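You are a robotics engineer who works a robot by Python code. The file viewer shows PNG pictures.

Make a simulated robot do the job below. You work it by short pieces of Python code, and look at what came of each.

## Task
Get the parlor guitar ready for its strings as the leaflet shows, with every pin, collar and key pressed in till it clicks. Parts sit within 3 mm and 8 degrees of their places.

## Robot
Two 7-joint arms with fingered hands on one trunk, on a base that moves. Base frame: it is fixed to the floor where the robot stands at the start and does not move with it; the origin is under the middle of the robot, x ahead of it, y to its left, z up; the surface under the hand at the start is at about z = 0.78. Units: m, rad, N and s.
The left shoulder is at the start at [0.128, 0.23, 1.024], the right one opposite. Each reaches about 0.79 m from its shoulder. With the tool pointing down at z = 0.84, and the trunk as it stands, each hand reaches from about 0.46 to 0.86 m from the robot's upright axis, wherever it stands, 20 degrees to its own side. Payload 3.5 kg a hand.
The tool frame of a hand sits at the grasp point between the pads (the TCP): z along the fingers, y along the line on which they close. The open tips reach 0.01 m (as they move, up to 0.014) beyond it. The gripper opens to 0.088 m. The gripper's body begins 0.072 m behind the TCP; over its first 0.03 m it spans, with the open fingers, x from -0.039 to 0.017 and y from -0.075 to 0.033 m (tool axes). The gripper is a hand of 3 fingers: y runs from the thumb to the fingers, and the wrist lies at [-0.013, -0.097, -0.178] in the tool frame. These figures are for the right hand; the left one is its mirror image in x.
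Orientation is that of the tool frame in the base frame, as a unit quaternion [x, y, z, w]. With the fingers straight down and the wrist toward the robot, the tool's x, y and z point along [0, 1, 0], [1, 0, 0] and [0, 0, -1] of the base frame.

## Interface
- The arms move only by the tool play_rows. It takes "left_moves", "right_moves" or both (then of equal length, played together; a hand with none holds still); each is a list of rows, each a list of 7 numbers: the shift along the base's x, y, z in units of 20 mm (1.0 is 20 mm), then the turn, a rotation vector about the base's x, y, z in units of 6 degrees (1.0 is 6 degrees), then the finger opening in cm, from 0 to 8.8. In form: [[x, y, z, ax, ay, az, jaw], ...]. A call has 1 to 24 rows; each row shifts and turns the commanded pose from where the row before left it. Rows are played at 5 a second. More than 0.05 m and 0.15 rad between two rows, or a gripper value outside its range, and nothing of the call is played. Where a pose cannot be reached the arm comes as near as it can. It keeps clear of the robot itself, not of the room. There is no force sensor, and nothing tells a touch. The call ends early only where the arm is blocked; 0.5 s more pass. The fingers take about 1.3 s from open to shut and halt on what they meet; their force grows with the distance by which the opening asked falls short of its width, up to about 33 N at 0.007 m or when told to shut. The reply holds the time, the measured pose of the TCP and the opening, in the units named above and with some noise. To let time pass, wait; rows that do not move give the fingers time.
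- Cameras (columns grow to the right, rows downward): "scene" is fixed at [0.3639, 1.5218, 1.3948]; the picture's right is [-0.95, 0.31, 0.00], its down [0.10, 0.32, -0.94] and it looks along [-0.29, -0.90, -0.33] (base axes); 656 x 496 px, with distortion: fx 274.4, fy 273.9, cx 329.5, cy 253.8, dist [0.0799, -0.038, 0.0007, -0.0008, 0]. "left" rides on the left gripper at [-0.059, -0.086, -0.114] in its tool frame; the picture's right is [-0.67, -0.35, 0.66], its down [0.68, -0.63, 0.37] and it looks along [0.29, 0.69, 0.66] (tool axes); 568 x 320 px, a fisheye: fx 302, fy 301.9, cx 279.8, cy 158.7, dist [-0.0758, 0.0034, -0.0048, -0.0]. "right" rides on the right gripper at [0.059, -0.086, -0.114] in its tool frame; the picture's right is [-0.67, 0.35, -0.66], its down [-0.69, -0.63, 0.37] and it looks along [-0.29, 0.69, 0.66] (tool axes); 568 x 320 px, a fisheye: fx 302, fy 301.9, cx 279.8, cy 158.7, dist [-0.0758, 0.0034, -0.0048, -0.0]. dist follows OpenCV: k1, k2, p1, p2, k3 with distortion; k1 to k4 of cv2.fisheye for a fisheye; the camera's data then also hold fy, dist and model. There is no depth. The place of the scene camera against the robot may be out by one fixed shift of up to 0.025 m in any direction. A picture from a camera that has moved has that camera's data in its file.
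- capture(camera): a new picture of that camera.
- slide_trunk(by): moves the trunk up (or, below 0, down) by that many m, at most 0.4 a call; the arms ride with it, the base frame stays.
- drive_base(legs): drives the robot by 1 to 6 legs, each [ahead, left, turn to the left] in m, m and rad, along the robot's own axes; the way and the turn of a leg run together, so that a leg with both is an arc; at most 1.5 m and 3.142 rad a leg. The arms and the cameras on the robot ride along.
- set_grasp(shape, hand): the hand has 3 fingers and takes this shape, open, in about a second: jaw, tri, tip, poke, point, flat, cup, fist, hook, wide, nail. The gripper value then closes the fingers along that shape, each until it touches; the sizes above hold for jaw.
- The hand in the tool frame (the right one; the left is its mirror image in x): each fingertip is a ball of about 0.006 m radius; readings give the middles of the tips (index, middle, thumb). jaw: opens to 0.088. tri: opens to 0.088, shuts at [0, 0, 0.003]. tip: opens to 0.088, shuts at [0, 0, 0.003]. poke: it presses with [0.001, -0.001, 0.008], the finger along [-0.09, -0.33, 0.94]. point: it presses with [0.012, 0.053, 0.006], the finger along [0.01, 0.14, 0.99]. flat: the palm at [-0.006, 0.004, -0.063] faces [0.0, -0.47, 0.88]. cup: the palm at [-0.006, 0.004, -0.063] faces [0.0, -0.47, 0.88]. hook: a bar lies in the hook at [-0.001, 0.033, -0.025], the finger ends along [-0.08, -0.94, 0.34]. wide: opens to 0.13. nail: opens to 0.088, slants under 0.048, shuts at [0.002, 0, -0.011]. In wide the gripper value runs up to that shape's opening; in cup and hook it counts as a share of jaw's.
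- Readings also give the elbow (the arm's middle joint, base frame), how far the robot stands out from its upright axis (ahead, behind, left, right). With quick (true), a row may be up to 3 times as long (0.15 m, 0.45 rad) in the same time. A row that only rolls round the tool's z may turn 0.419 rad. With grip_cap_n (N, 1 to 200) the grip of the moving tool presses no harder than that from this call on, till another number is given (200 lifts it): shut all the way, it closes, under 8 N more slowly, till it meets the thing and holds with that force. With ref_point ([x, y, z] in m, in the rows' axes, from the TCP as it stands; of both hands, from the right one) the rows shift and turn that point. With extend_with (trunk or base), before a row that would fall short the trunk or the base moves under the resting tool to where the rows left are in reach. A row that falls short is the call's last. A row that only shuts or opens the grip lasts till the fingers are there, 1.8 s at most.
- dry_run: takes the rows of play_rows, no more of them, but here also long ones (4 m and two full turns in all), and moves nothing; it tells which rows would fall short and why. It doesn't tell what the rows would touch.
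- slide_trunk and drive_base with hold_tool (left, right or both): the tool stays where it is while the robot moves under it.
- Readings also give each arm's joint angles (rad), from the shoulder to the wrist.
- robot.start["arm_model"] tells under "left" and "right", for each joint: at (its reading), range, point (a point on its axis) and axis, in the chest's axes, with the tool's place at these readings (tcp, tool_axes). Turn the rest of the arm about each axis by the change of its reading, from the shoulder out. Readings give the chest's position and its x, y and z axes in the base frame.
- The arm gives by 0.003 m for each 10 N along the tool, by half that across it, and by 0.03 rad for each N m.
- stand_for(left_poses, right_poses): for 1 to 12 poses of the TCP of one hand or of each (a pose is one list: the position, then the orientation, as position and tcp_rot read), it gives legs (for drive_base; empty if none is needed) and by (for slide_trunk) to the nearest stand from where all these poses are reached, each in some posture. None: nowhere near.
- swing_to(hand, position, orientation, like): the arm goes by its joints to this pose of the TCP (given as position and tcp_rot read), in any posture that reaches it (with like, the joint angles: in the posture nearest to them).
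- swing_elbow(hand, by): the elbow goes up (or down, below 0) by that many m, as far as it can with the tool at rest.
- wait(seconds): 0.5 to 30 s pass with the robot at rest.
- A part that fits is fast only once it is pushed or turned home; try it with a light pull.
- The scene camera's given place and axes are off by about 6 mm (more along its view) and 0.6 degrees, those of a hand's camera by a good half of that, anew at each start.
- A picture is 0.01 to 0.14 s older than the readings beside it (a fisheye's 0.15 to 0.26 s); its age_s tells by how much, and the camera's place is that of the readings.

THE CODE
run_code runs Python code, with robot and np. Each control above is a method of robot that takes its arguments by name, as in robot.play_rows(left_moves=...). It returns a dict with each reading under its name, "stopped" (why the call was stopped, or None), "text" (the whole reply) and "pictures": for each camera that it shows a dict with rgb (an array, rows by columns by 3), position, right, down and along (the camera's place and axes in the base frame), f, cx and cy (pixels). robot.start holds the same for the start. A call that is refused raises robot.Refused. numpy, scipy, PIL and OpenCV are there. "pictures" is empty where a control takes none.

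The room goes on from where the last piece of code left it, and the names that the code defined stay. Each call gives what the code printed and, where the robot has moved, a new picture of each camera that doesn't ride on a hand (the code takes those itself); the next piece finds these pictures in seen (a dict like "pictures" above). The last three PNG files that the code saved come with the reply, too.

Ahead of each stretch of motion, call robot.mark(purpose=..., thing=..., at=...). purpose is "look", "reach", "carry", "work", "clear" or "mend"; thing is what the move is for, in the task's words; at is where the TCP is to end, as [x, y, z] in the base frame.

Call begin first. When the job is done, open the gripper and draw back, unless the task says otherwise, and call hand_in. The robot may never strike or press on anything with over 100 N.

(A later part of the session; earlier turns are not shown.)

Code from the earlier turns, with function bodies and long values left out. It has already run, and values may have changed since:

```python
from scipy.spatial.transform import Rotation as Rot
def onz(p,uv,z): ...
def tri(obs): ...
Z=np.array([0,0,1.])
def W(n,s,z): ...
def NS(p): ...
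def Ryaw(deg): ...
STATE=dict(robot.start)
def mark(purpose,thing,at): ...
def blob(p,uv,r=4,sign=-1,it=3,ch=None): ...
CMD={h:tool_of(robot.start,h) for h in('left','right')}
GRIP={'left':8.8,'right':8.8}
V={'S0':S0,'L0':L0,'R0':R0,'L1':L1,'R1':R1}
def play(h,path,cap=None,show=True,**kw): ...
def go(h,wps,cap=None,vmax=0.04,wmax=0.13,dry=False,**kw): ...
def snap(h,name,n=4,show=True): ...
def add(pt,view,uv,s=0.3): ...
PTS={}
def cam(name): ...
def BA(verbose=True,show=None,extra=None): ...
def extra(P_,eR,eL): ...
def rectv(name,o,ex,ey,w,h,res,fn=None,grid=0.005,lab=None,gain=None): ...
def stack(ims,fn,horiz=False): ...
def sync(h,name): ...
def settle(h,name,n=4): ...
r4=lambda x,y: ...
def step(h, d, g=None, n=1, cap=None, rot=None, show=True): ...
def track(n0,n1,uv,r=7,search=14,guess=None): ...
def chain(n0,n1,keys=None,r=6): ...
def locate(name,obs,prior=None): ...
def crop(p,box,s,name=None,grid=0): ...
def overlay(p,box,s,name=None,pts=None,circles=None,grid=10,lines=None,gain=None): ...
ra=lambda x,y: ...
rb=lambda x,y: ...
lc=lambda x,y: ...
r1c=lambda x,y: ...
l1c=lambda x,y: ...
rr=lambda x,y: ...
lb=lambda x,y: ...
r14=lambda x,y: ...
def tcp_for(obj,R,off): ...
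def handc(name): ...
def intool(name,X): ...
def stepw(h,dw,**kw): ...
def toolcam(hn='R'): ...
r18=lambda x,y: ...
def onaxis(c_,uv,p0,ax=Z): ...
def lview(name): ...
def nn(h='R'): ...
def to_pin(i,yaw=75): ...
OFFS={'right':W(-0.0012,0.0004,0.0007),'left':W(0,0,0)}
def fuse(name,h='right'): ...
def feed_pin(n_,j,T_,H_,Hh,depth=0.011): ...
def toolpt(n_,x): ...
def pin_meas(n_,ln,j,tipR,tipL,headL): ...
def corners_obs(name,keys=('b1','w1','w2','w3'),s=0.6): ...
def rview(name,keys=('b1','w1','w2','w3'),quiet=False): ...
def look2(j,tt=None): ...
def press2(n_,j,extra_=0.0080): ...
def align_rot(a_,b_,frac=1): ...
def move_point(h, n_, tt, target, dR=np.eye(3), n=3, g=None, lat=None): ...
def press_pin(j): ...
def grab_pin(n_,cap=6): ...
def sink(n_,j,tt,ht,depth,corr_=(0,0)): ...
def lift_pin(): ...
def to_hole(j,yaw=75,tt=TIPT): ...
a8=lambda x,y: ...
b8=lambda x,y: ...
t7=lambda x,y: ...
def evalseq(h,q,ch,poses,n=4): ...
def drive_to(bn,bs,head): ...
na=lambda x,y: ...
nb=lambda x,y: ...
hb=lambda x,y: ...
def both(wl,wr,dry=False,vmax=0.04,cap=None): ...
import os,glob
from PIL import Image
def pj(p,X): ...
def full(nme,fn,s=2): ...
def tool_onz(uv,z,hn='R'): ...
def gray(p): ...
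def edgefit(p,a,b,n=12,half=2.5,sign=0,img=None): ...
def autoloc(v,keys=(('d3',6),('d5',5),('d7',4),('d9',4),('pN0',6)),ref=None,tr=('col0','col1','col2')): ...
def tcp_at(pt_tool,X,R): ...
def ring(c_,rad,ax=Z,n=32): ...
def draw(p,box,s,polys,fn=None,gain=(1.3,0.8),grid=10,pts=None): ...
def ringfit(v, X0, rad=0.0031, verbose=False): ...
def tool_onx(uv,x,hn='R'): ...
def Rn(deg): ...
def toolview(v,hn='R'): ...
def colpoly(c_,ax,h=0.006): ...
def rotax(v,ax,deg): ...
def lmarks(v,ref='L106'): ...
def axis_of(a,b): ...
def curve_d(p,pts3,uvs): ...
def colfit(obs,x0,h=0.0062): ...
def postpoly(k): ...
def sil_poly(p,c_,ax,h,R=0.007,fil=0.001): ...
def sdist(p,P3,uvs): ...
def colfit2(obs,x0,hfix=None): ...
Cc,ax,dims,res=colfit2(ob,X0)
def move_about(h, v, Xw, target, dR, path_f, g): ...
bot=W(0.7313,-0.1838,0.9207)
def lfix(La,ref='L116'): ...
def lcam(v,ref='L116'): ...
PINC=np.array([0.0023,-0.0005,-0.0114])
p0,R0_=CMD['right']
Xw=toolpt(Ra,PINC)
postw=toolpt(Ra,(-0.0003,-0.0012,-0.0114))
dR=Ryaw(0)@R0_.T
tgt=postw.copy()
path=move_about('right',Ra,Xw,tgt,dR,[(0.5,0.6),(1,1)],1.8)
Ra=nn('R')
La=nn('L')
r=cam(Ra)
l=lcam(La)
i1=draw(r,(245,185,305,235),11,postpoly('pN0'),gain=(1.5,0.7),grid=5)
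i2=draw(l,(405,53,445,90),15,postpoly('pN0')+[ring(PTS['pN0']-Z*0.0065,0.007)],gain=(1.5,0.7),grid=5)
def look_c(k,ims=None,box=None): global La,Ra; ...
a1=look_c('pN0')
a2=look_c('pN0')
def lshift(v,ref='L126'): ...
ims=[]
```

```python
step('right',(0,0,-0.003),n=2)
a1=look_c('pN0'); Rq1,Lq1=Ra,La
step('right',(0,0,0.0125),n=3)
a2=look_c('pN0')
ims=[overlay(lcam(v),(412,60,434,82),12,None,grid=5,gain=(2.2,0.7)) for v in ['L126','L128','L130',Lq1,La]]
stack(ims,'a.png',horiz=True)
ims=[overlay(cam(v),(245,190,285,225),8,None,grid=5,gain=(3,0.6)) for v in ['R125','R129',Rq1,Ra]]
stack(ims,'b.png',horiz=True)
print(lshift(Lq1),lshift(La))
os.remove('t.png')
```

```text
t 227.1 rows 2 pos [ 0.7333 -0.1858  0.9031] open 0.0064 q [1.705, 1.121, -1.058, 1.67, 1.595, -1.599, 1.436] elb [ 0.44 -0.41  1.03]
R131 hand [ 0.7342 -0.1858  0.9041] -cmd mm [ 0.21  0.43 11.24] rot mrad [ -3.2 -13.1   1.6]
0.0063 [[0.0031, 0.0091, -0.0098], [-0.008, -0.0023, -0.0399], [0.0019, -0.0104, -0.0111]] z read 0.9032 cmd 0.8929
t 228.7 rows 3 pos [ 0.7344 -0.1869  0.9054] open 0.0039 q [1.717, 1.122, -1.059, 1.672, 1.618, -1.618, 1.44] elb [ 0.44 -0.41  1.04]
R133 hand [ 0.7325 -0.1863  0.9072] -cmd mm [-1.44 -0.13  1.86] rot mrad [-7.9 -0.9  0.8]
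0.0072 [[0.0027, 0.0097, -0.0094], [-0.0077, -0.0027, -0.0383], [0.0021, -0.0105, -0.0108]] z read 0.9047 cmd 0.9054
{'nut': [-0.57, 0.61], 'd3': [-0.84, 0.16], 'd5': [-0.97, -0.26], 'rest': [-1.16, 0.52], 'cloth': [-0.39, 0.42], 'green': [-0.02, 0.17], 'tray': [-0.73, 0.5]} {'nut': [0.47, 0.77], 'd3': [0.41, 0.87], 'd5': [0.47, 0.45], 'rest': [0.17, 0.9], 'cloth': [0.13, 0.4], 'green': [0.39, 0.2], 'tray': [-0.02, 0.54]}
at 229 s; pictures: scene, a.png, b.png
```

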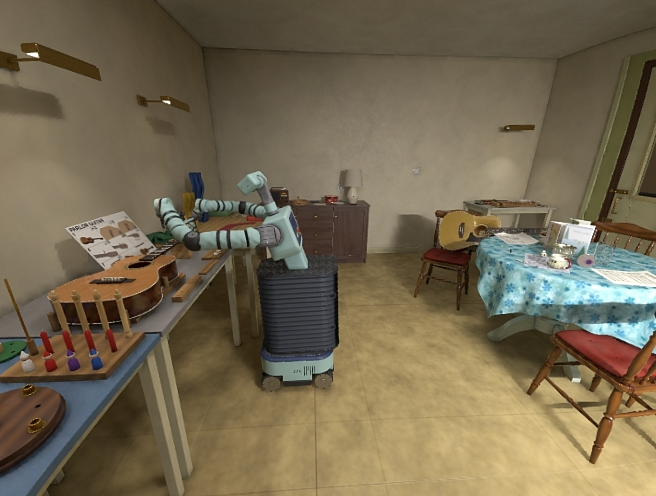

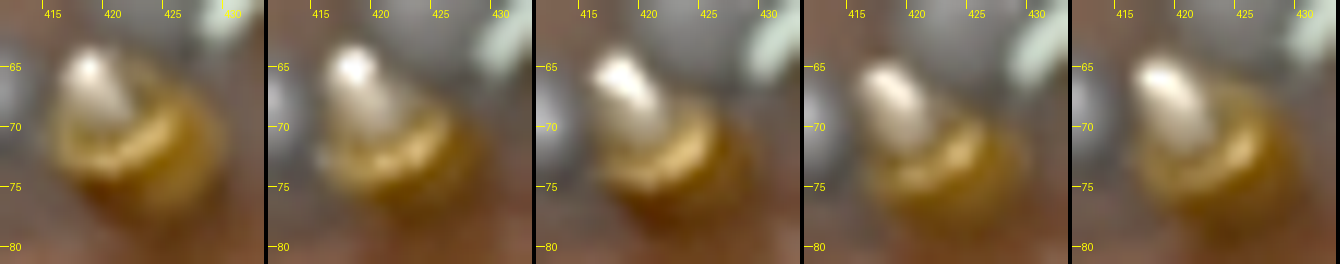

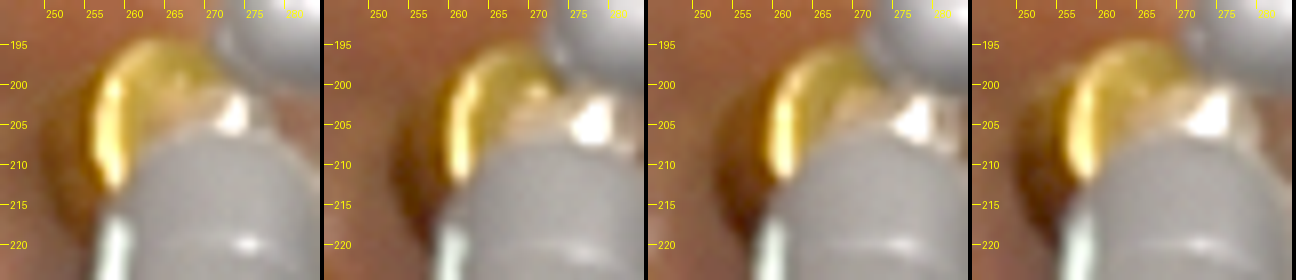

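```python
p0,R0_=CMD['right']
play('right',[(p0,R0_,1.9),(p0-Z*0.004,R0_,1.9),(p0-Z*0.0085,R0_,1.9)])
play('right',[(p0-Z*0.0085,R0_,0.0)],cap=4)
a1=look_c('pN0'); Rq1,Lq1=Ra,La
step('right',(0,0,0.005),n=3)
a2=look_c('pN0')
stack([a1,a2],'a.png'); os.remove('t.png')
```

```text
t 230.6 rows 3 pos [ 0.7339 -0.1868  0.8981] open 0.0182 q [1.7, 1.122, -1.061, 1.679, 1.597, -1.604, 1.442] elb [ 0.44 -0.41  1.03]
t 231.7 rows 1 pos [ 0.7342 -0.1865  0.8976] open 0.0114 q [1.7, 1.121, -1.063, 1.677, 1.597, -1.604, 1.442] elb [ 0.44 -0.41  1.03]
R135 hand [ 0.7328 -0.1859  0.8971] -cmd mm [-1.18  0.3   0.25] rot mrad [-5.7  0.   2. ]
0.0112 [[0.0016, 0.0103, -0.011], [-0.0071, -0.0034, -0.0451], [0.001, -0.0126, -0.0122]] z read 0.8976 cmd 0.8969
t 233.2 rows 3 pos [ 0.7323 -0.1866  0.9021] open 0.0096 q [1.71, 1.122, -1.061, 1.677, 1.609, -1.613, 1.443] elb [ 0.44 -0.41  1.04]
R137 hand [ 0.7325 -0.1867  0.9017] -cmd mm [-1.44 -0.5  -0.23] rot mrad [-5.8  1.   1.6]
0.0096 [[0.0034, 0.0102, -0.0099], [-0.0077, -0.0028, -0.0459], [0.0026, -0.0118, -0.0115]] z read 0.902 cmd 0.9019
at 234 s; pictures: scene, a.png
```

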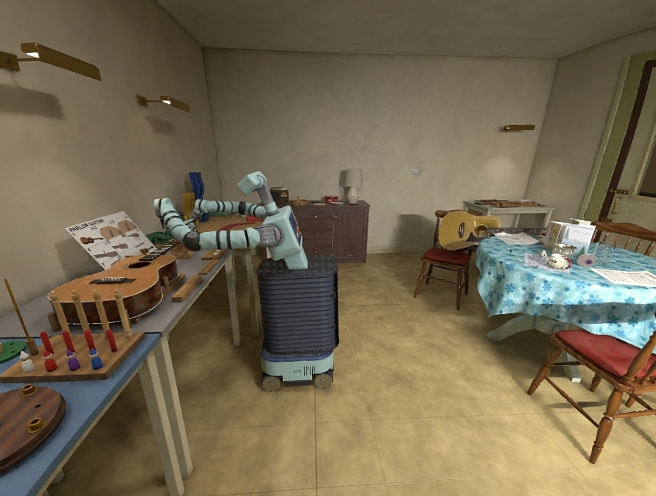

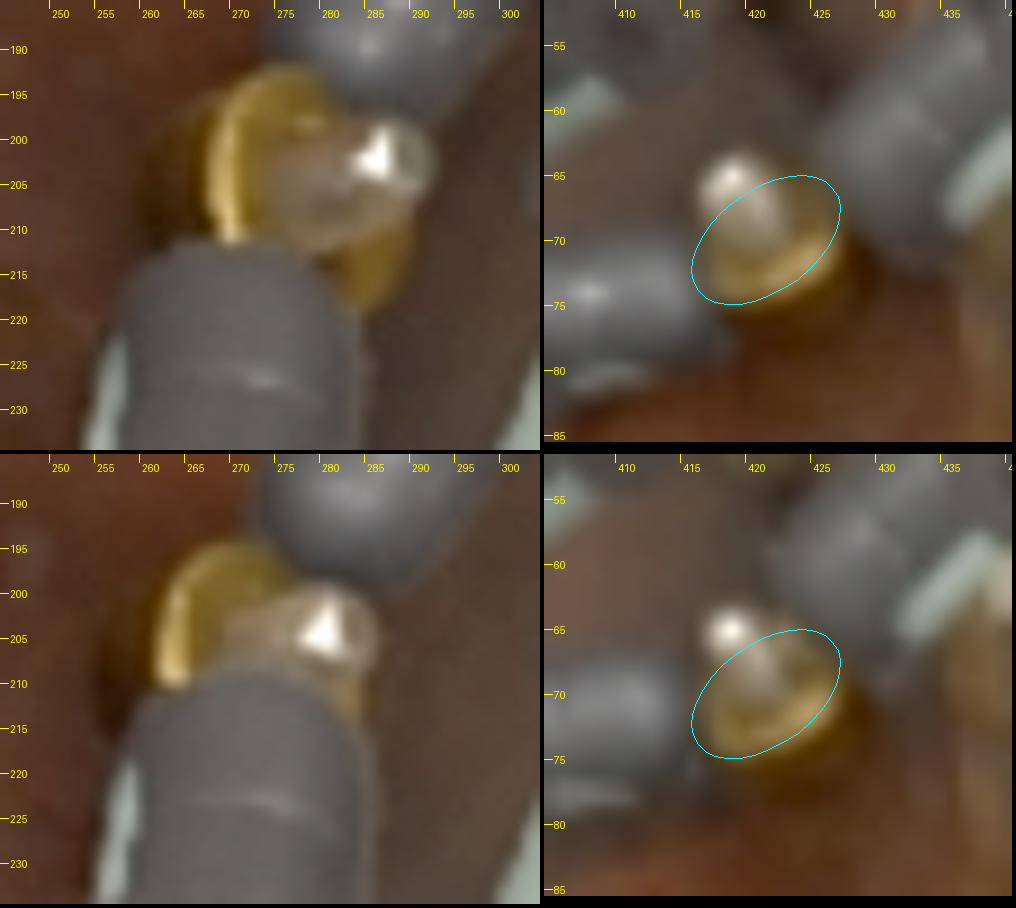

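```python
OFFS['right']=W(-0.0013,0.0,0.0)
PIN=np.array([0.0022,-0.0005,-0.0114])
def to_collar(k,R,g=1.9,dn=0.0):
    global Ra
    p0,R0_=CMD['right']; a=NS(p0)
    hov=tcp_at(PIN,PTS[k]+W(dn,0,0)+Z*0.0345,R)-OFFS['right']; b=NS(hov)
    mark('clear','collar',p0+Z*0.02)
    play('right',[(p0+Z*0.003,R0_,g),(p0+Z*0.018,R0_,g)],cap=200,show=False)
    mark('reach','collar',hov-Z*0.036)
    f=(a[0]-0.675)/(a[0]-b[0]); Rm_=Rot.from_rotvec(0.6*Rot.from_matrix(R@R0_.T).as_rotvec()).as_matrix()@R0_
    wps=[(W(0.675,a[1]+(b[1]-a[1])*f,0.925),Rm_,g),(W(b[0]+0.02,b[1]+(a[1]-b[1])*0.08,0.865),R,g),(hov,R,g)]
    go('right',wps)
    Ra=nn('R'); settle('right',Ra); fuse(Ra)
    r=cam(Ra); u=pj(r,PTS[k]); print('pred',u,STATE['right_opening'],STATE['right_fingertips'])
    draw(r,(int(u[0])-30,int(u[1])-30,int(u[0])+30,int(u[1])+30),12,colpoly(PTS[k],-Z)[:2],'a.png',grid=5)
    full(Ra,'b.png')
to_collar('col1',Ryaw(0),1.8,0.0005)
```

```text
t 236.6 rows 8 pos [ 0.5423 -0.1301  0.8269] open 0.0181 q [1.684, 1.192, -1.255, 2.452, 1.539, -1.878, 2.271] elb [ 0.43 -0.43  1.03]
R139 hand [ 0.5417 -0.1298  0.8267] -cmd mm [-2.47 -0.71 -0.83] rot mrad [-7.3 -0.3  1.9]
pred [238.6796 219.3625] 0.0181 [[0.0022, 0.0143, -0.0112], [-0.0072, -0.0026, -0.04], [0.0016, -0.0158, -0.0105]]
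at 237 s; pictures: scene, a.png, b.png
```

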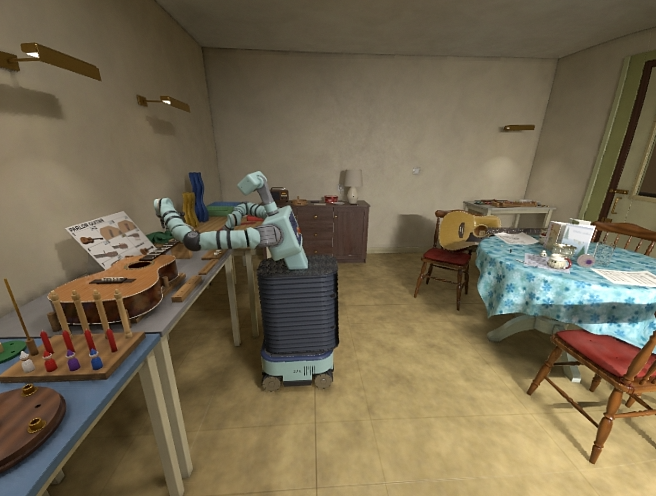

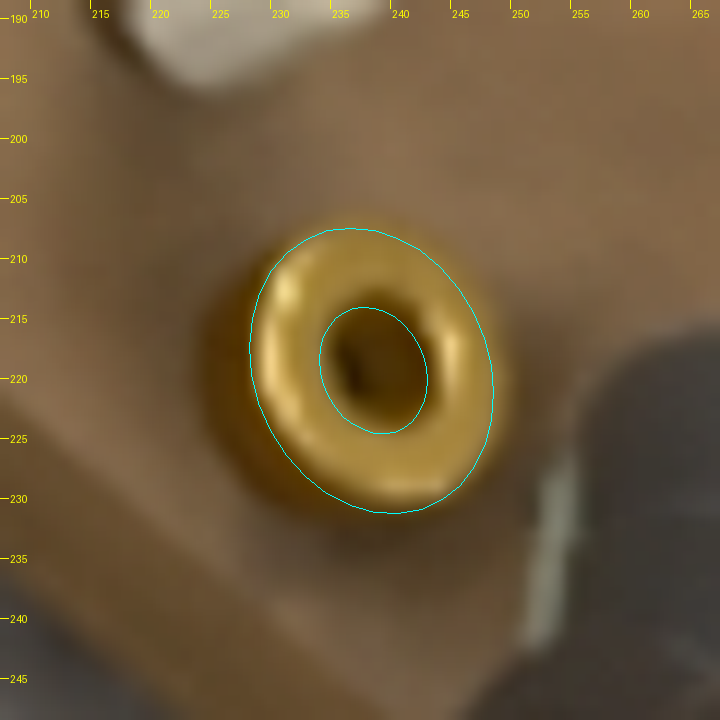

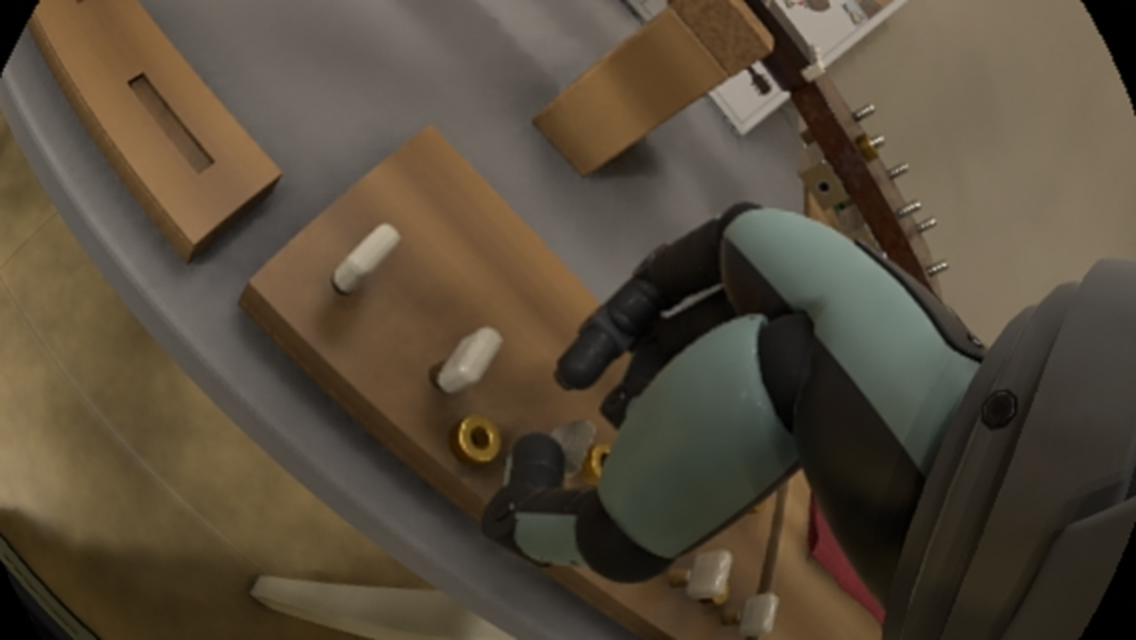

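```python
r=cam(Ra)
overlay(r,(395,25,480,145),8,'a.png',grid=10,gain=(1.6,0.7),pts=[pj(r,PTS[k]) for k in ['pN0','pN1','pN2','pF0','pF1','pF2','tN0','tN1']])
draw(r,(420,55,450,90),24,[ring(PTS['pN0']-Z*0.0065,0.007),(ring(PTS['pN0']-Z*0.0135,0.007),(255,0,255))],'b.png',grid=5,gain=(1.6,0.7))
```

```text
at 237 s; pictures: a.png, b.png
```

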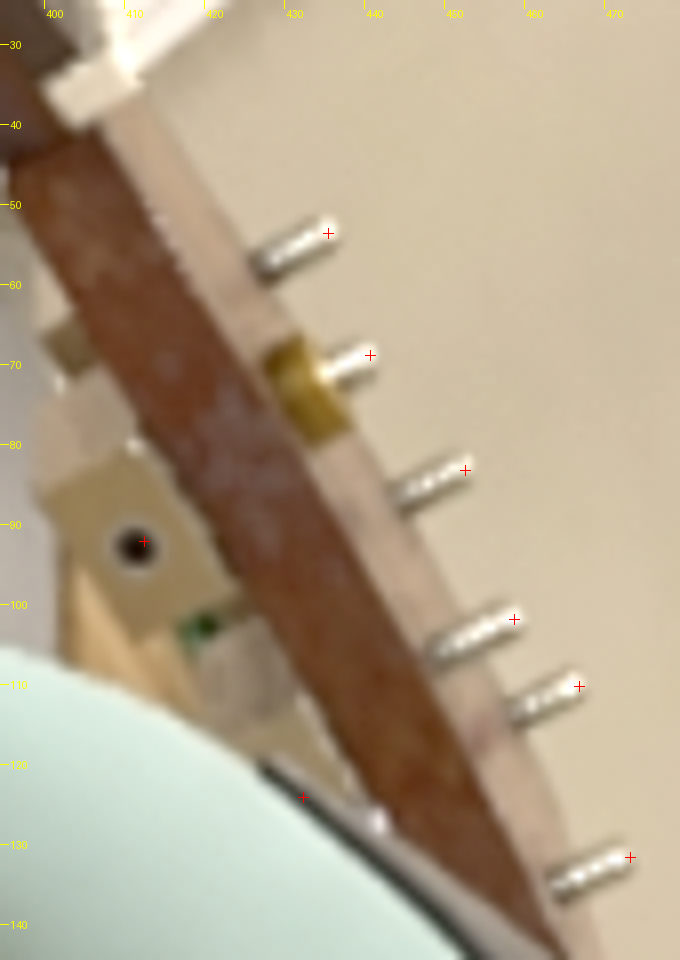

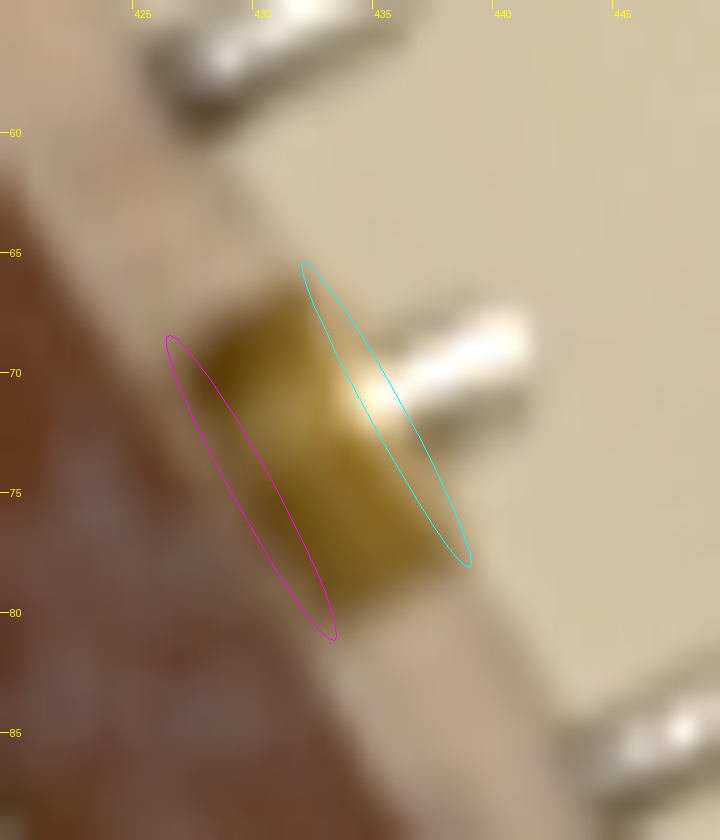

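```python
add('tN0',Ra,(411.4,92.7),0.3); add('col1',Ra,(239.5,218.4),0.4)
for k,uv in dict(pF0=(435.6,53.3),pN0=(440.6,68.8),pF1=(452.6,82.7),pN1=(458.6,101.8),pF2=(466.5,110),pN2=(472.6,131.7)).items(): add(k,Ra,uv,0.5)
BA(verbose=False,show=False,extra=extra)
def grab_collar(v,uv,dn=0.0,zt=0.0052):
    global Ra
    r=cam(v); tp,tR=handc(v); C_=onz(r,uv,0.8038)[0]
    print('tcp',np.round(NS(tp),4),'true-cmd',np.round(NS(tp-CMD['right'][0])*1000,1),'collar',np.round(NS(C_),4))
    tgt=C_+W(dn,0,0); tgt[2]=0.7976+zt
    path=move_about('right',v,toolpt(v,PIN),tgt,np.eye(3),[(0.8,0.35),(1,0.68),(1,0.9),(1,1)],GRIP['right'])
    play('right',path)
    play('right',[(CMD['right'][0],CMD['right'][1],0.0)],cap=5)
    print(STATE['right_opening'],STATE['right_fingertips'])
    mark('carry','collar',W(0.75,-0.22,0.905))
    step('right',(0,0,0.024),n=3)
    Ra=nn('R'); settle('right',Ra)
    print(STATE['right_opening'],STATE['right_fingertips'])
    i1=draw(toolview('R115'),(255,180,305,235),11,[],gain=(1.5,0.7),grid=5)
    i2=draw(toolview(Ra),(255,180,305,235),11,[],gain=(1.5,0.7),grid=5)
    stack([i1,i2],'a.png',horiz=True); full(Ra,'b.png')
grab_collar(Ra,(239.5,218.4),dn=0.0006,zt=0.0055)
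```

```text
tcp [ 0.5415 -0.1296  0.8271] true-cmd [-2.6 -0.5 -0.4] collar [ 0.5422 -0.1273  0.8038]
t 238.2 rows 4 pos [ 0.5449 -0.1308  0.7917] open 0.0181 q [1.587, 1.159, -1.292, 2.429, 1.398, -1.848, 2.26] elb [ 0.43 -0.43  1.  ]
t 239.3 rows 1 pos [ 0.5448 -0.1308  0.7919] open 0.0092 q [1.588, 1.159, -1.292, 2.429, 1.398, -1.848, 2.26] elb [ 0.43 -0.43  1.  ]
0.0092 [[0.0035, 0.0088, -0.0101], [-0.0067, -0.003, -0.0435], [0.001, -0.0133, -0.0122]]
t 240.4 rows 3 pos [ 0.5443 -0.1299  0.8153] open 0.0094 q [1.649, 1.182, -1.264, 2.438, 1.492, -1.864, 2.258] elb [ 0.43 -0.43  1.02]
R140 hand [ 0.5436 -0.1301  0.8159] -cmd mm [-2.28 -1.07 -0.26] rot mrad [-5.1 -0.7  1.1]
0.0094 [[0.0024, 0.0087, -0.0104], [-0.0073, -0.0031, -0.0484], [0.001, -0.0133, -0.0122]]
at 241 s; pictures: scene, a.png, b.png
```

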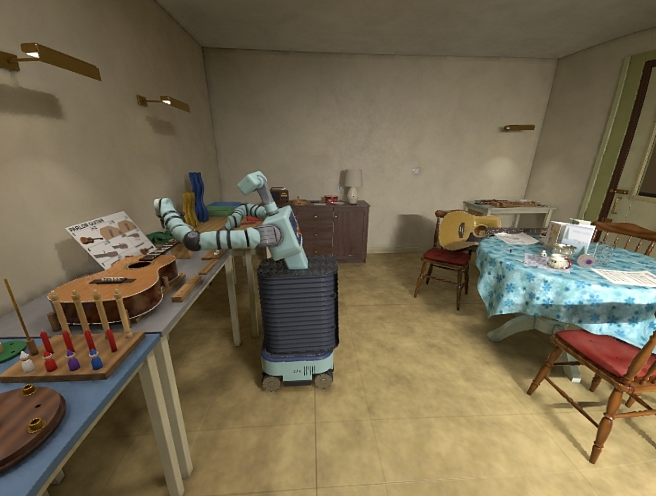

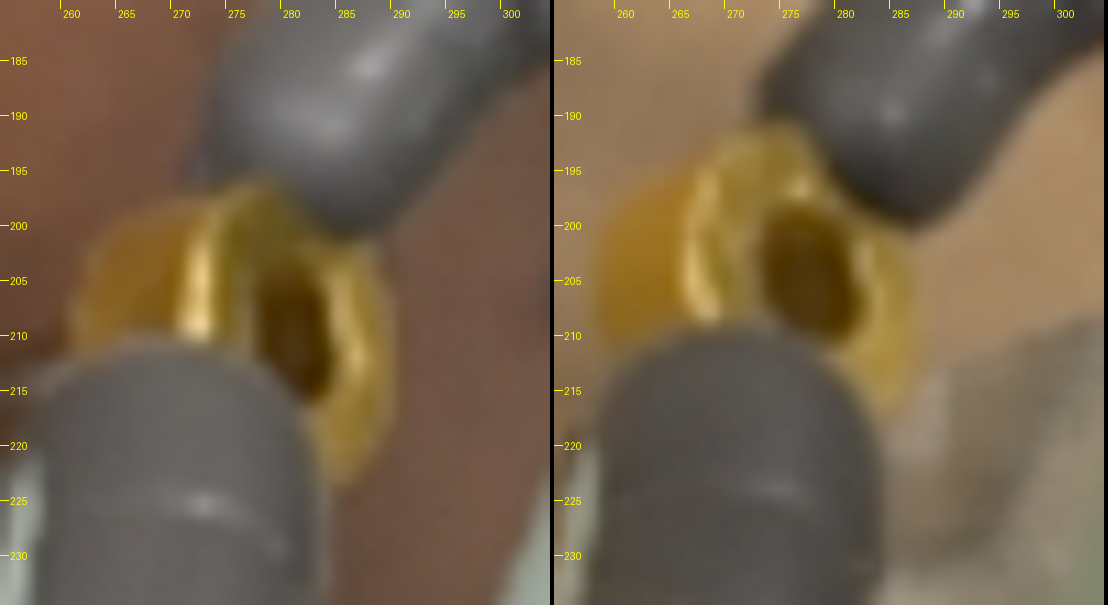

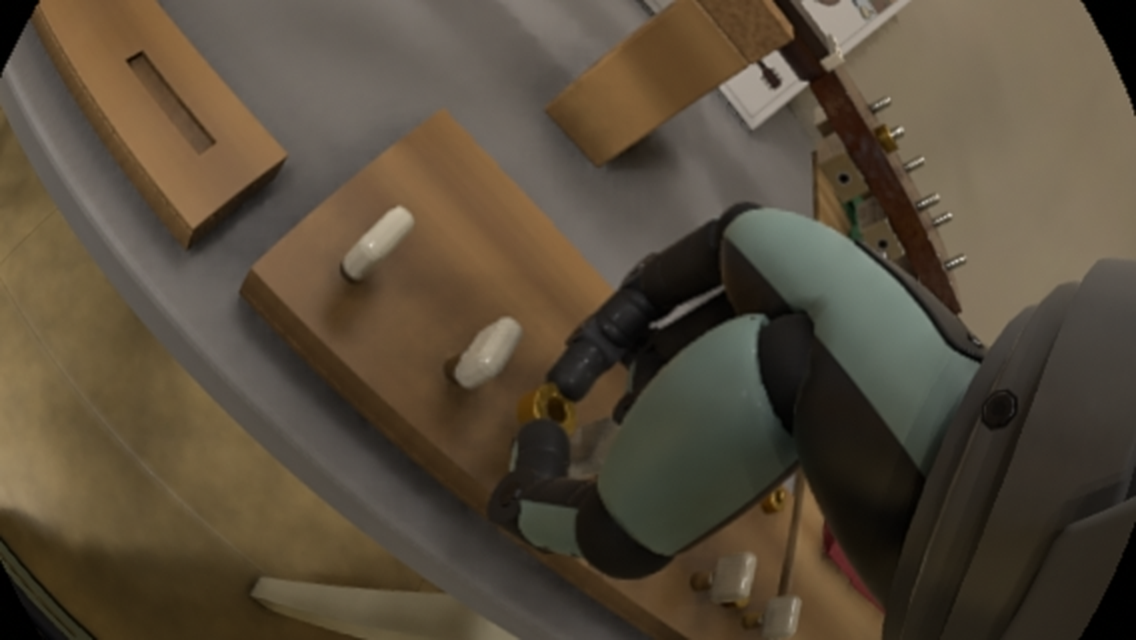

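```python
def to_post(k,uv,R=None):
    global Ra,La
    p0,R0_=CMD['right']; R=R0_ if R is None else R
    ct=tool_onz(uv,-0.0115); print('CT',np.round(ct*1000,1))
    tg=tcp_at(ct,PTS[k]+Z*0.0135,R)-OFFS['right']; a=NS(p0); b=NS(tg)
    Rm_=lambda f: Rot.from_rotvec(f*Rot.from_matrix(R@R0_.T).as_rotvec()).as_matrix()@R0_
    mark('carry','collar',tg-Z*0.013)
    sn=lambda n_: a[1]+(b[1]-a[1])*(n_-a[0])/(b[0]-a[0])
    n1=a[0]+0.3*(0.675-a[0])
    wps=[(W(n1,sn(n1),0.872),Rm_(0.2),0.0),(W(0.675,sn(0.675),0.925),Rm_(0.75),0.0),(tg+W(-0.012,0,0.008),R,0.0),(tg,R,0.0)]
    go('right',wps,vmax=0.03)
    Ra=nn('R'); settle('right',Ra); La=nn('L'); snap('left',La,show=False); fuse(Ra)
    print(STATE['right_opening'],STATE['right_fingertips'])
    show_post(k)
def lloc(v):
    for k,uv in [('d3',(403.3,194.3)),('d5',(393.5,269.7))]: add(k,v,blob(V[v],uv,7,1),0.25)
    return lmarks(v)
LREF='L116'
def lcam(v,ref='L116'):
    # reference camera with the small picture shift taken out
    t_=track(ref,v,(405,110),14,3,(405,110))[0]-np.array([405,110])
    t2=track(ref,v,(403,194),8,3,(403,194))[0]-np.array([403,194])
    d=t_+(t_-t2)*0.6 if np.abs(t_-t2).max()<0.8 else t2
    c_=dict(cam(ref),rgb=V[v]['rgb']); c_['cx']=c_['cx']+d[0]; c_['cy']=c_['cy']+d[1]; c_['shift']=d
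    return c_
def show_post(k):
    r=cam(Ra); l=lcam(La); print('L shift',np.round(l['shift'],2))
    u=pj(l,PTS[k]); b=(int(u[0])-20,int(u[1])-23,int(u[0])+16,int(u[1])+14)
    i1=draw(r,(240,185,300,235),11,postpoly(k),gain=(1.5,0.7),grid=5)
    i2=draw(l,b,15,postpoly(k),gain=(1.5,0.7),grid=5)
    stack([i1,i2],'a.png',horiz=True)
    ks=[q for q in ['pN0','pN1','pN2','pF0','pF1','pF2','tN0','tN1','tN2','g0','g2','g5','d3']]
    overlay(r,(40,0,400,320),3,'b.png',grid=20,gain=(1.4,0.8),pts=[pj(r,PTS[q]) for q in ks])
    print({q:np.round(pj(r,PTS[q]),1).tolist() for q in ks})
to_post('pN1',(277.7,204.3))
```

```text
CT [  3.   -0.7 -11.5]
t 243.7 rows 11 pos [ 0.732  -0.2283  0.9161] open 0.0086 q [1.693, 1.223, -1.031, 1.67, 1.66, -1.574, 1.33] elb [ 0.42 -0.43  1.05]
R141 hand [ 0.7316 -0.228   0.9162] -cmd mm [-2.2  -0.18 -0.91] rot mrad [-2.5 -0.7  2.9]
0.0086 [[0.0031, 0.0091, -0.0114], [-0.0073, -0.0031, -0.0484], [0.001, -0.0133, -0.0122]]
L shift [ 0.09 -0.13]
{'pN0': [203.8, 154.0], 'pN1': [261.4, 209.8], 'pN2': [311.1, 254.3], 'pF0': [244.8, 105.5], 'pF1': [290.8, 154.6], 'pF2': [331.4, 197.0], 'tN0': [158.0, 198.8], 'tN1': [211.1, 245.1], 'tN2': [260.3, 283.0], 'g0': [141.7, 90.9], 'g2': [158.3, 78.3], 'g5': [181.1, 61.3], 'd3': [84.6, -6.1]}
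at 244 s; pictures: scene, a.png, b.png
```

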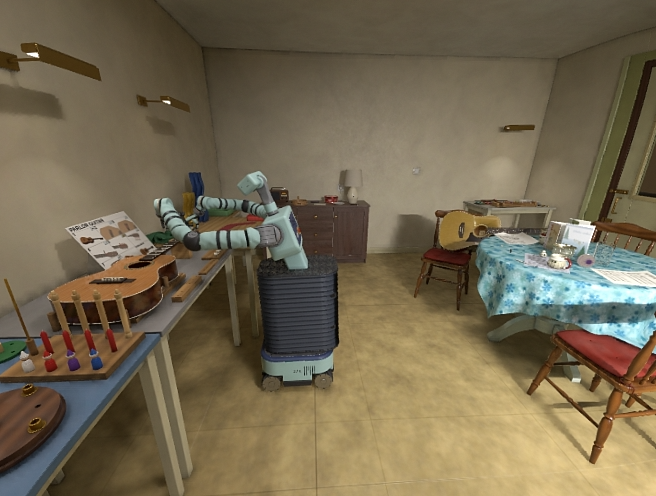

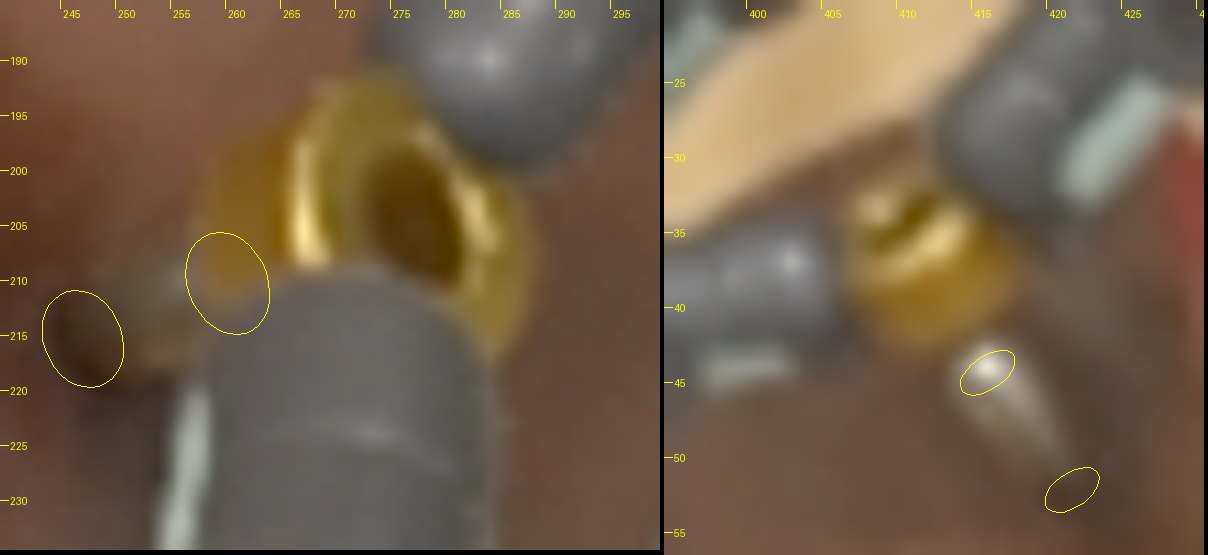

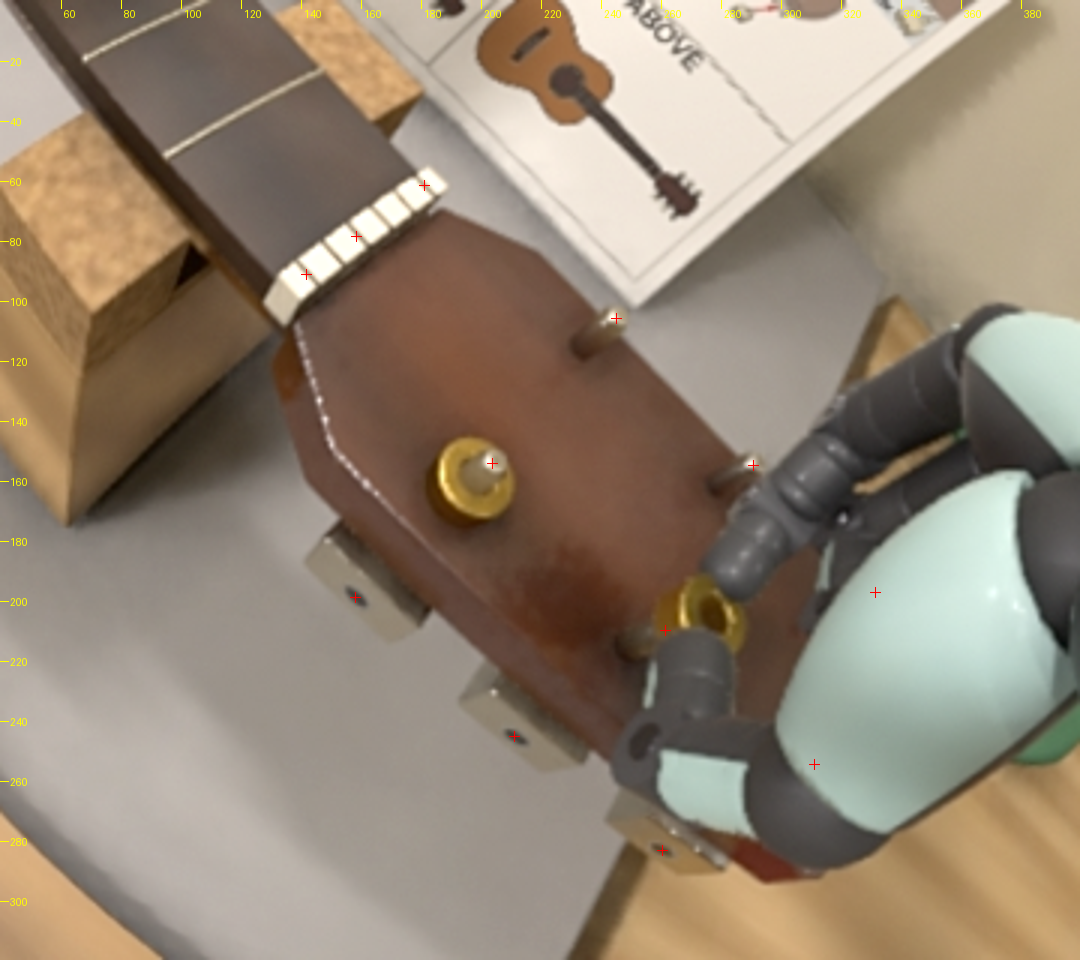

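```python
def rloc(v,keys,verbose=True):
    r=cam(v); o={}
    for k in keys:
        u=pj(r,PTS[k])
        if k[0]=='t': b=blob(V[v],u,5,-1)
        elif k[0]=='p': b=blob(V[v],u,4,1)
        elif k[0]=='d': b=blob(V[v],u,7,1)
        elif k[0]=='g': b=blob(V[v],u,2,-1)
        o[k]=np.array(b)
    if verbose: print({k:np.round(o[k]-pj(r,PTS[k]),1).tolist() for k in o})
    for k,uv in o.items(): add(k,v,uv,0.35 if k[0] in 'td' else 0.7)
    BA(verbose=False,show=False,extra=extra)
    tp,tR=handc(v); print('tcp',np.round(NS(tp),4),'true-cmd',np.round(NS(tp-CMD['right'][0])*1000,1))
def fit_hover(k,rc,rsil,rbore,lc,lsil):
    global Cc,ax,bot
    r=cam(Ra); l=lcam(La)
    X0,e=tri([(r,rc),(l,lc)])
    Cc,ax,dims,res=colfit2([(r,'c',rc),(l,'c',lc),(r,'sil',rsil),(r,'bore',rbore),(l,'sil',lsil)],X0,hfix=6.8)
    bot=Cc+ax*0.0065
    print('top',np.round(NS(Cc),4),'axis',np.round(NS(ax),3),np.round(dims,1),'maxres',np.abs(res).max(),'tool',np.round(intool(Ra,Cc)*1000,1))
    print('bottom',np.round(NS(bot),4),'post',np.round(NS(PTS[k]),4))
    u=pj(l,PTS[k]); b=(int(u[0])-20,int(u[1])-23,int(u[0])+16,int(u[1])+14)
    i1=draw(r,(240,185,300,235),11,[sil_poly(r,Cc,ax,dims[0]*1e-3,dims[2]*1e-3),ring(Cc,dims[1]*1e-3,ax)]+postpoly(k),gain=(1.5,0.7),grid=5)
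    i2=draw(l,b,15,[sil_poly(l,Cc,ax,dims[0]*1e-3,dims[2]*1e-3),ring(Cc,dims[1]*1e-3,ax)]+postpoly(k),gain=(1.5,0.7),grid=5)
    stack([i1,i2],'a.png',horiz=True)
rloc(Ra,['tN0','tN1','tN2','pN0','pF0','pF1','g0','g2','g5'])
fit_hover('pN1',(277.3,204.7),[(257.5,206),(259,199),(263,196),(268,193),(274,191.3),(288.3,207),(287,214),(285,217.5)],[(272.7,203),(281.8,207),(275,198.3),(279.5,211)],(410.3,34),[(418.3,37.5),(416,41),(411.5,43),(408,41),(406.5,36.5),(407.5,32.7)])
```

```text
{'tN0': [0.4, -0.2], 'tN1': [0.4, 0.2], 'tN2': [-0.2, -0.1], 'pN0': [-1.2, -0.3], 'pF0': [-1.1, -0.3], 'pF1': [-1.1, -0.6], 'g0': [0.4, -0.4], 'g2': [0.7, -0.3], 'g5': [-0.0, 0.1]}
tcp [ 0.7318 -0.2281  0.9166] true-cmd [-2.  -0.3 -0.5]
top [ 0.7305 -0.2248  0.9287] axis [-0.118 -0.049 -0.992] [6.8 3.2 7.3] maxres 1.2 tool [  3.3  -1.3 -12.1]
bottom [ 0.7297 -0.2251  0.9222] post [ 0.7318 -0.2248  0.915 ]
at 244 s; pictures: a.png
```

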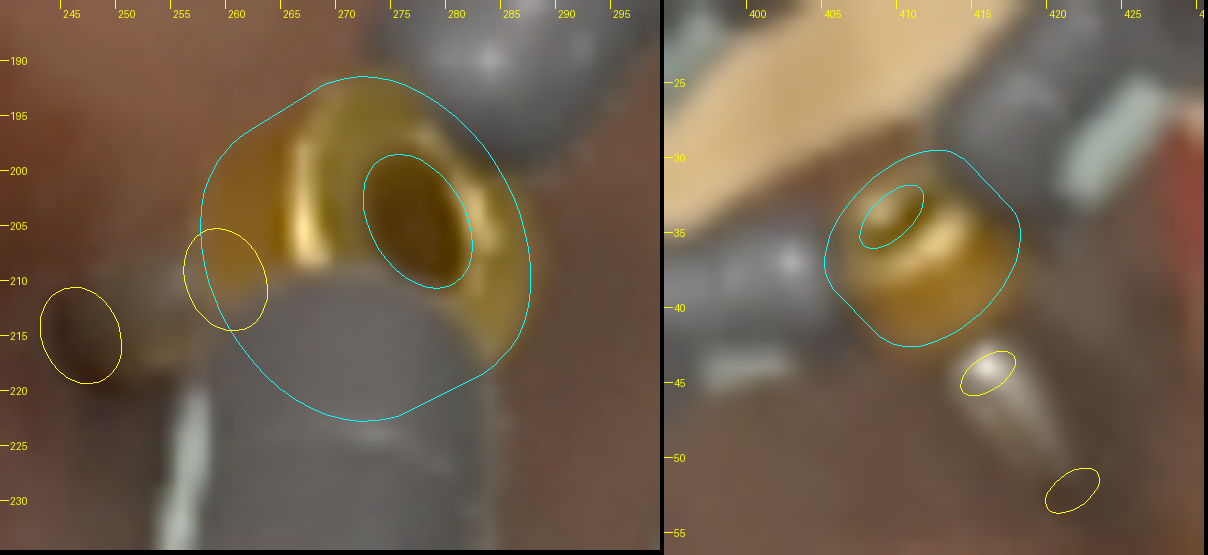

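```python
def thread(k,bot,ax,frac=0.8,zb=0.9098):
    global Ra,La
    c_=np.cross(ax,-Z); dR=Rot.from_rotvec(c_/np.linalg.norm(c_)*np.arccos(ax@-Z)*frac).as_matrix()
    tgt=PTS[k].copy(); tgt[2]=zb
    f0=(bot[2]-0.9185)/(bot[2]-zb)
    path=move_about('right',Ra,bot,tgt,dR,[(0.65,0.4*f0),(1,0.8*f0),(1,f0),(1,f0+(1-f0)*0.35),(1,f0+(1-f0)*0.7),(1,1)],0.0)
    play('right',path)
    Ra=nn('R'); settle('right',Ra); La=nn('L'); snap('left',La,show=False); fuse(Ra)
    print(STATE['right_opening'],STATE['right_fingertips'])
    r=cam(Ra); l=lcam(La); u=pj(l,PTS[k]); b=(int(u[0])-18,int(u[1])-18,int(u[0])+18,int(u[1])+19)
    i1=draw(r,(245,185,305,235),11,postpoly(k),gain=(1.5,0.7),grid=5)
    i2=draw(l,b,15,postpoly(k),gain=(1.5,0.7),grid=5)
    stack([i1,i2],'a.png',horiz=True)
CTOOL=intool(Ra,Cc)
thread('pN1',bot+W(-0.0002,0,0),ax)
```

```text
t 245.7 rows 6 pos [ 0.7357 -0.227   0.9048] open 0.0086 q [1.614, 1.257, -1.004, 1.747, 1.517, -1.445, 1.356] elb [ 0.41 -0.44  1.03]
R143 hand [ 0.7353 -0.2281  0.9046] -cmd mm [-1.33 -0.82 -0.25] rot mrad [-6.2  0.6  4.2]
0.0086 [[0.0031, 0.0091, -0.0114], [-0.0073, -0.0031, -0.0484], [0.001, -0.0133, -0.0122]]
at 246 s; pictures: scene, a.png
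```

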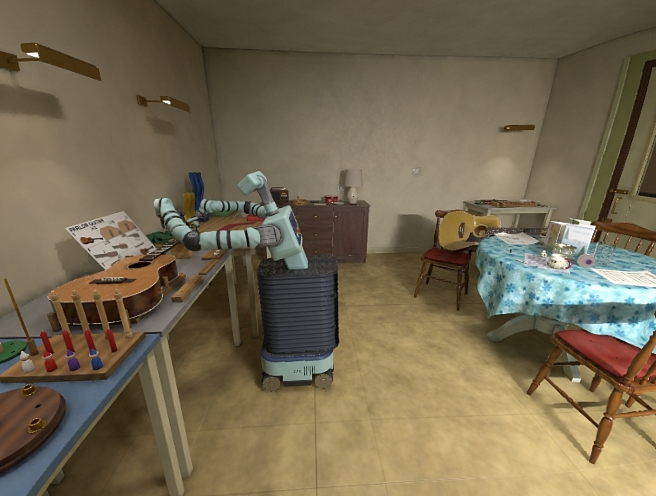

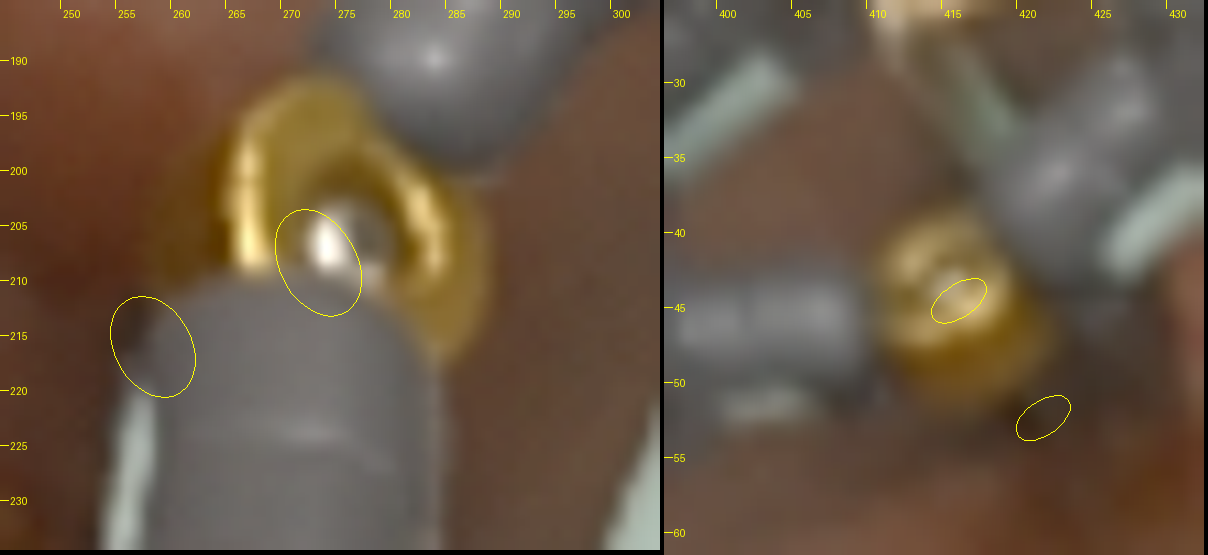

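```python
def press_collar(k,ctool,Rup,zpress=0.8962):
    global Ra,La
    p0,R0_=CMD['right']
    mark('work','collar',np.r_[p0[:2],0.903])
    play('right',[(p0,R0_,1.7)],cap=200,show=False)
    Xw=toolpt(Ra,PINC); tgt=toolpt(Ra,ctool); tgt[2]=Xw[2]+0.0015
    path=move_about('right',Ra,Xw,tgt,Rup@R0_.T,[(1,1)],1.7)
    p1,R1_,_=path[-1]; pp=np.r_[p1[:2],zpress]
    path+= [(p1,R1_,0.6)]
    play('right',path,show=False)
    play('right',[(p1+(pp-p1)*f,R1_,0.6) for f in (0.3,0.6,0.85,1,1)])
    a0=look_c(k)
    print('lag mm',round((STATE['right_position'][2]-zpress)*1000,1))
    pu=np.r_[p1[:2],0.9040]; pg=np.r_[p1[:2],0.8972]
    play('right',[(pu,R1_,0.6),(pu,R1_,1.8),(pg,R1_,1.8)],show=False)
    play('right',[(pg,R1_,0.0)],cap=4)
    Rg=nn('R'); snap('right',Rg,show=False); 
    step('right',(0,0,0.005),n=2)
    a2=look_c(k)
    a1=draw(cam(Rg),(245,185,305,235),9,[],gain=(1.5,0.7),grid=5)
    stack([stack([a0,a1],'t.png',horiz=True) or Image.open('t.png').copy(),a2],'a.png'); os.remove('t.png')
press_collar('pN1',(0.0029,-0.0017,-0.0121),Ryaw(0))
```

```text
t 250.8 rows 5 pos [ 0.7325 -0.2279  0.9027] open 0.0094 q [1.66, 1.213, -1.033, 1.672, 1.621, -1.543, 1.326] elb [ 0.42 -0.43  1.04]
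R145 hand [ 0.7321 -0.2278  0.9023] -cmd mm [-2.25 -0.65  6.06] rot mrad [-3.1 -2.1  3.4]
0.0093 [[0.0027, 0.0088, -0.0119], [-0.007, -0.0027, -0.0453], [0.0013, -0.0082, -0.0125]] z read 0.9025 cmd 0.8962
lag mm 6.3
t 254.5 rows 1 pos [ 0.7334 -0.2273  0.8976] open 0.0108 q [1.655, 1.213, -1.035, 1.679, 1.616, -1.539, 1.328] elb [ 0.42 -0.43  1.03]
t 255.3 rows 2 pos [ 0.7326 -0.2291  0.902 ] open 0.01 q [1.665, 1.216, -1.033, 1.677, 1.628, -1.552, 1.33] elb [ 0.42 -0.43  1.04]
R148 hand [ 0.7315 -0.2274  0.9023] -cmd mm [-2.79 -0.18  0.06] rot mrad [-2.8  3.6  4.7]
0.0089 [[0.004, 0.0111, -0.01], [-0.0079, -0.0029, -0.0456], [0.0021, -0.0107, -0.0127]] z read 0.9023 cmd 0.9022
at 256 s; pictures: scene, a.png
```

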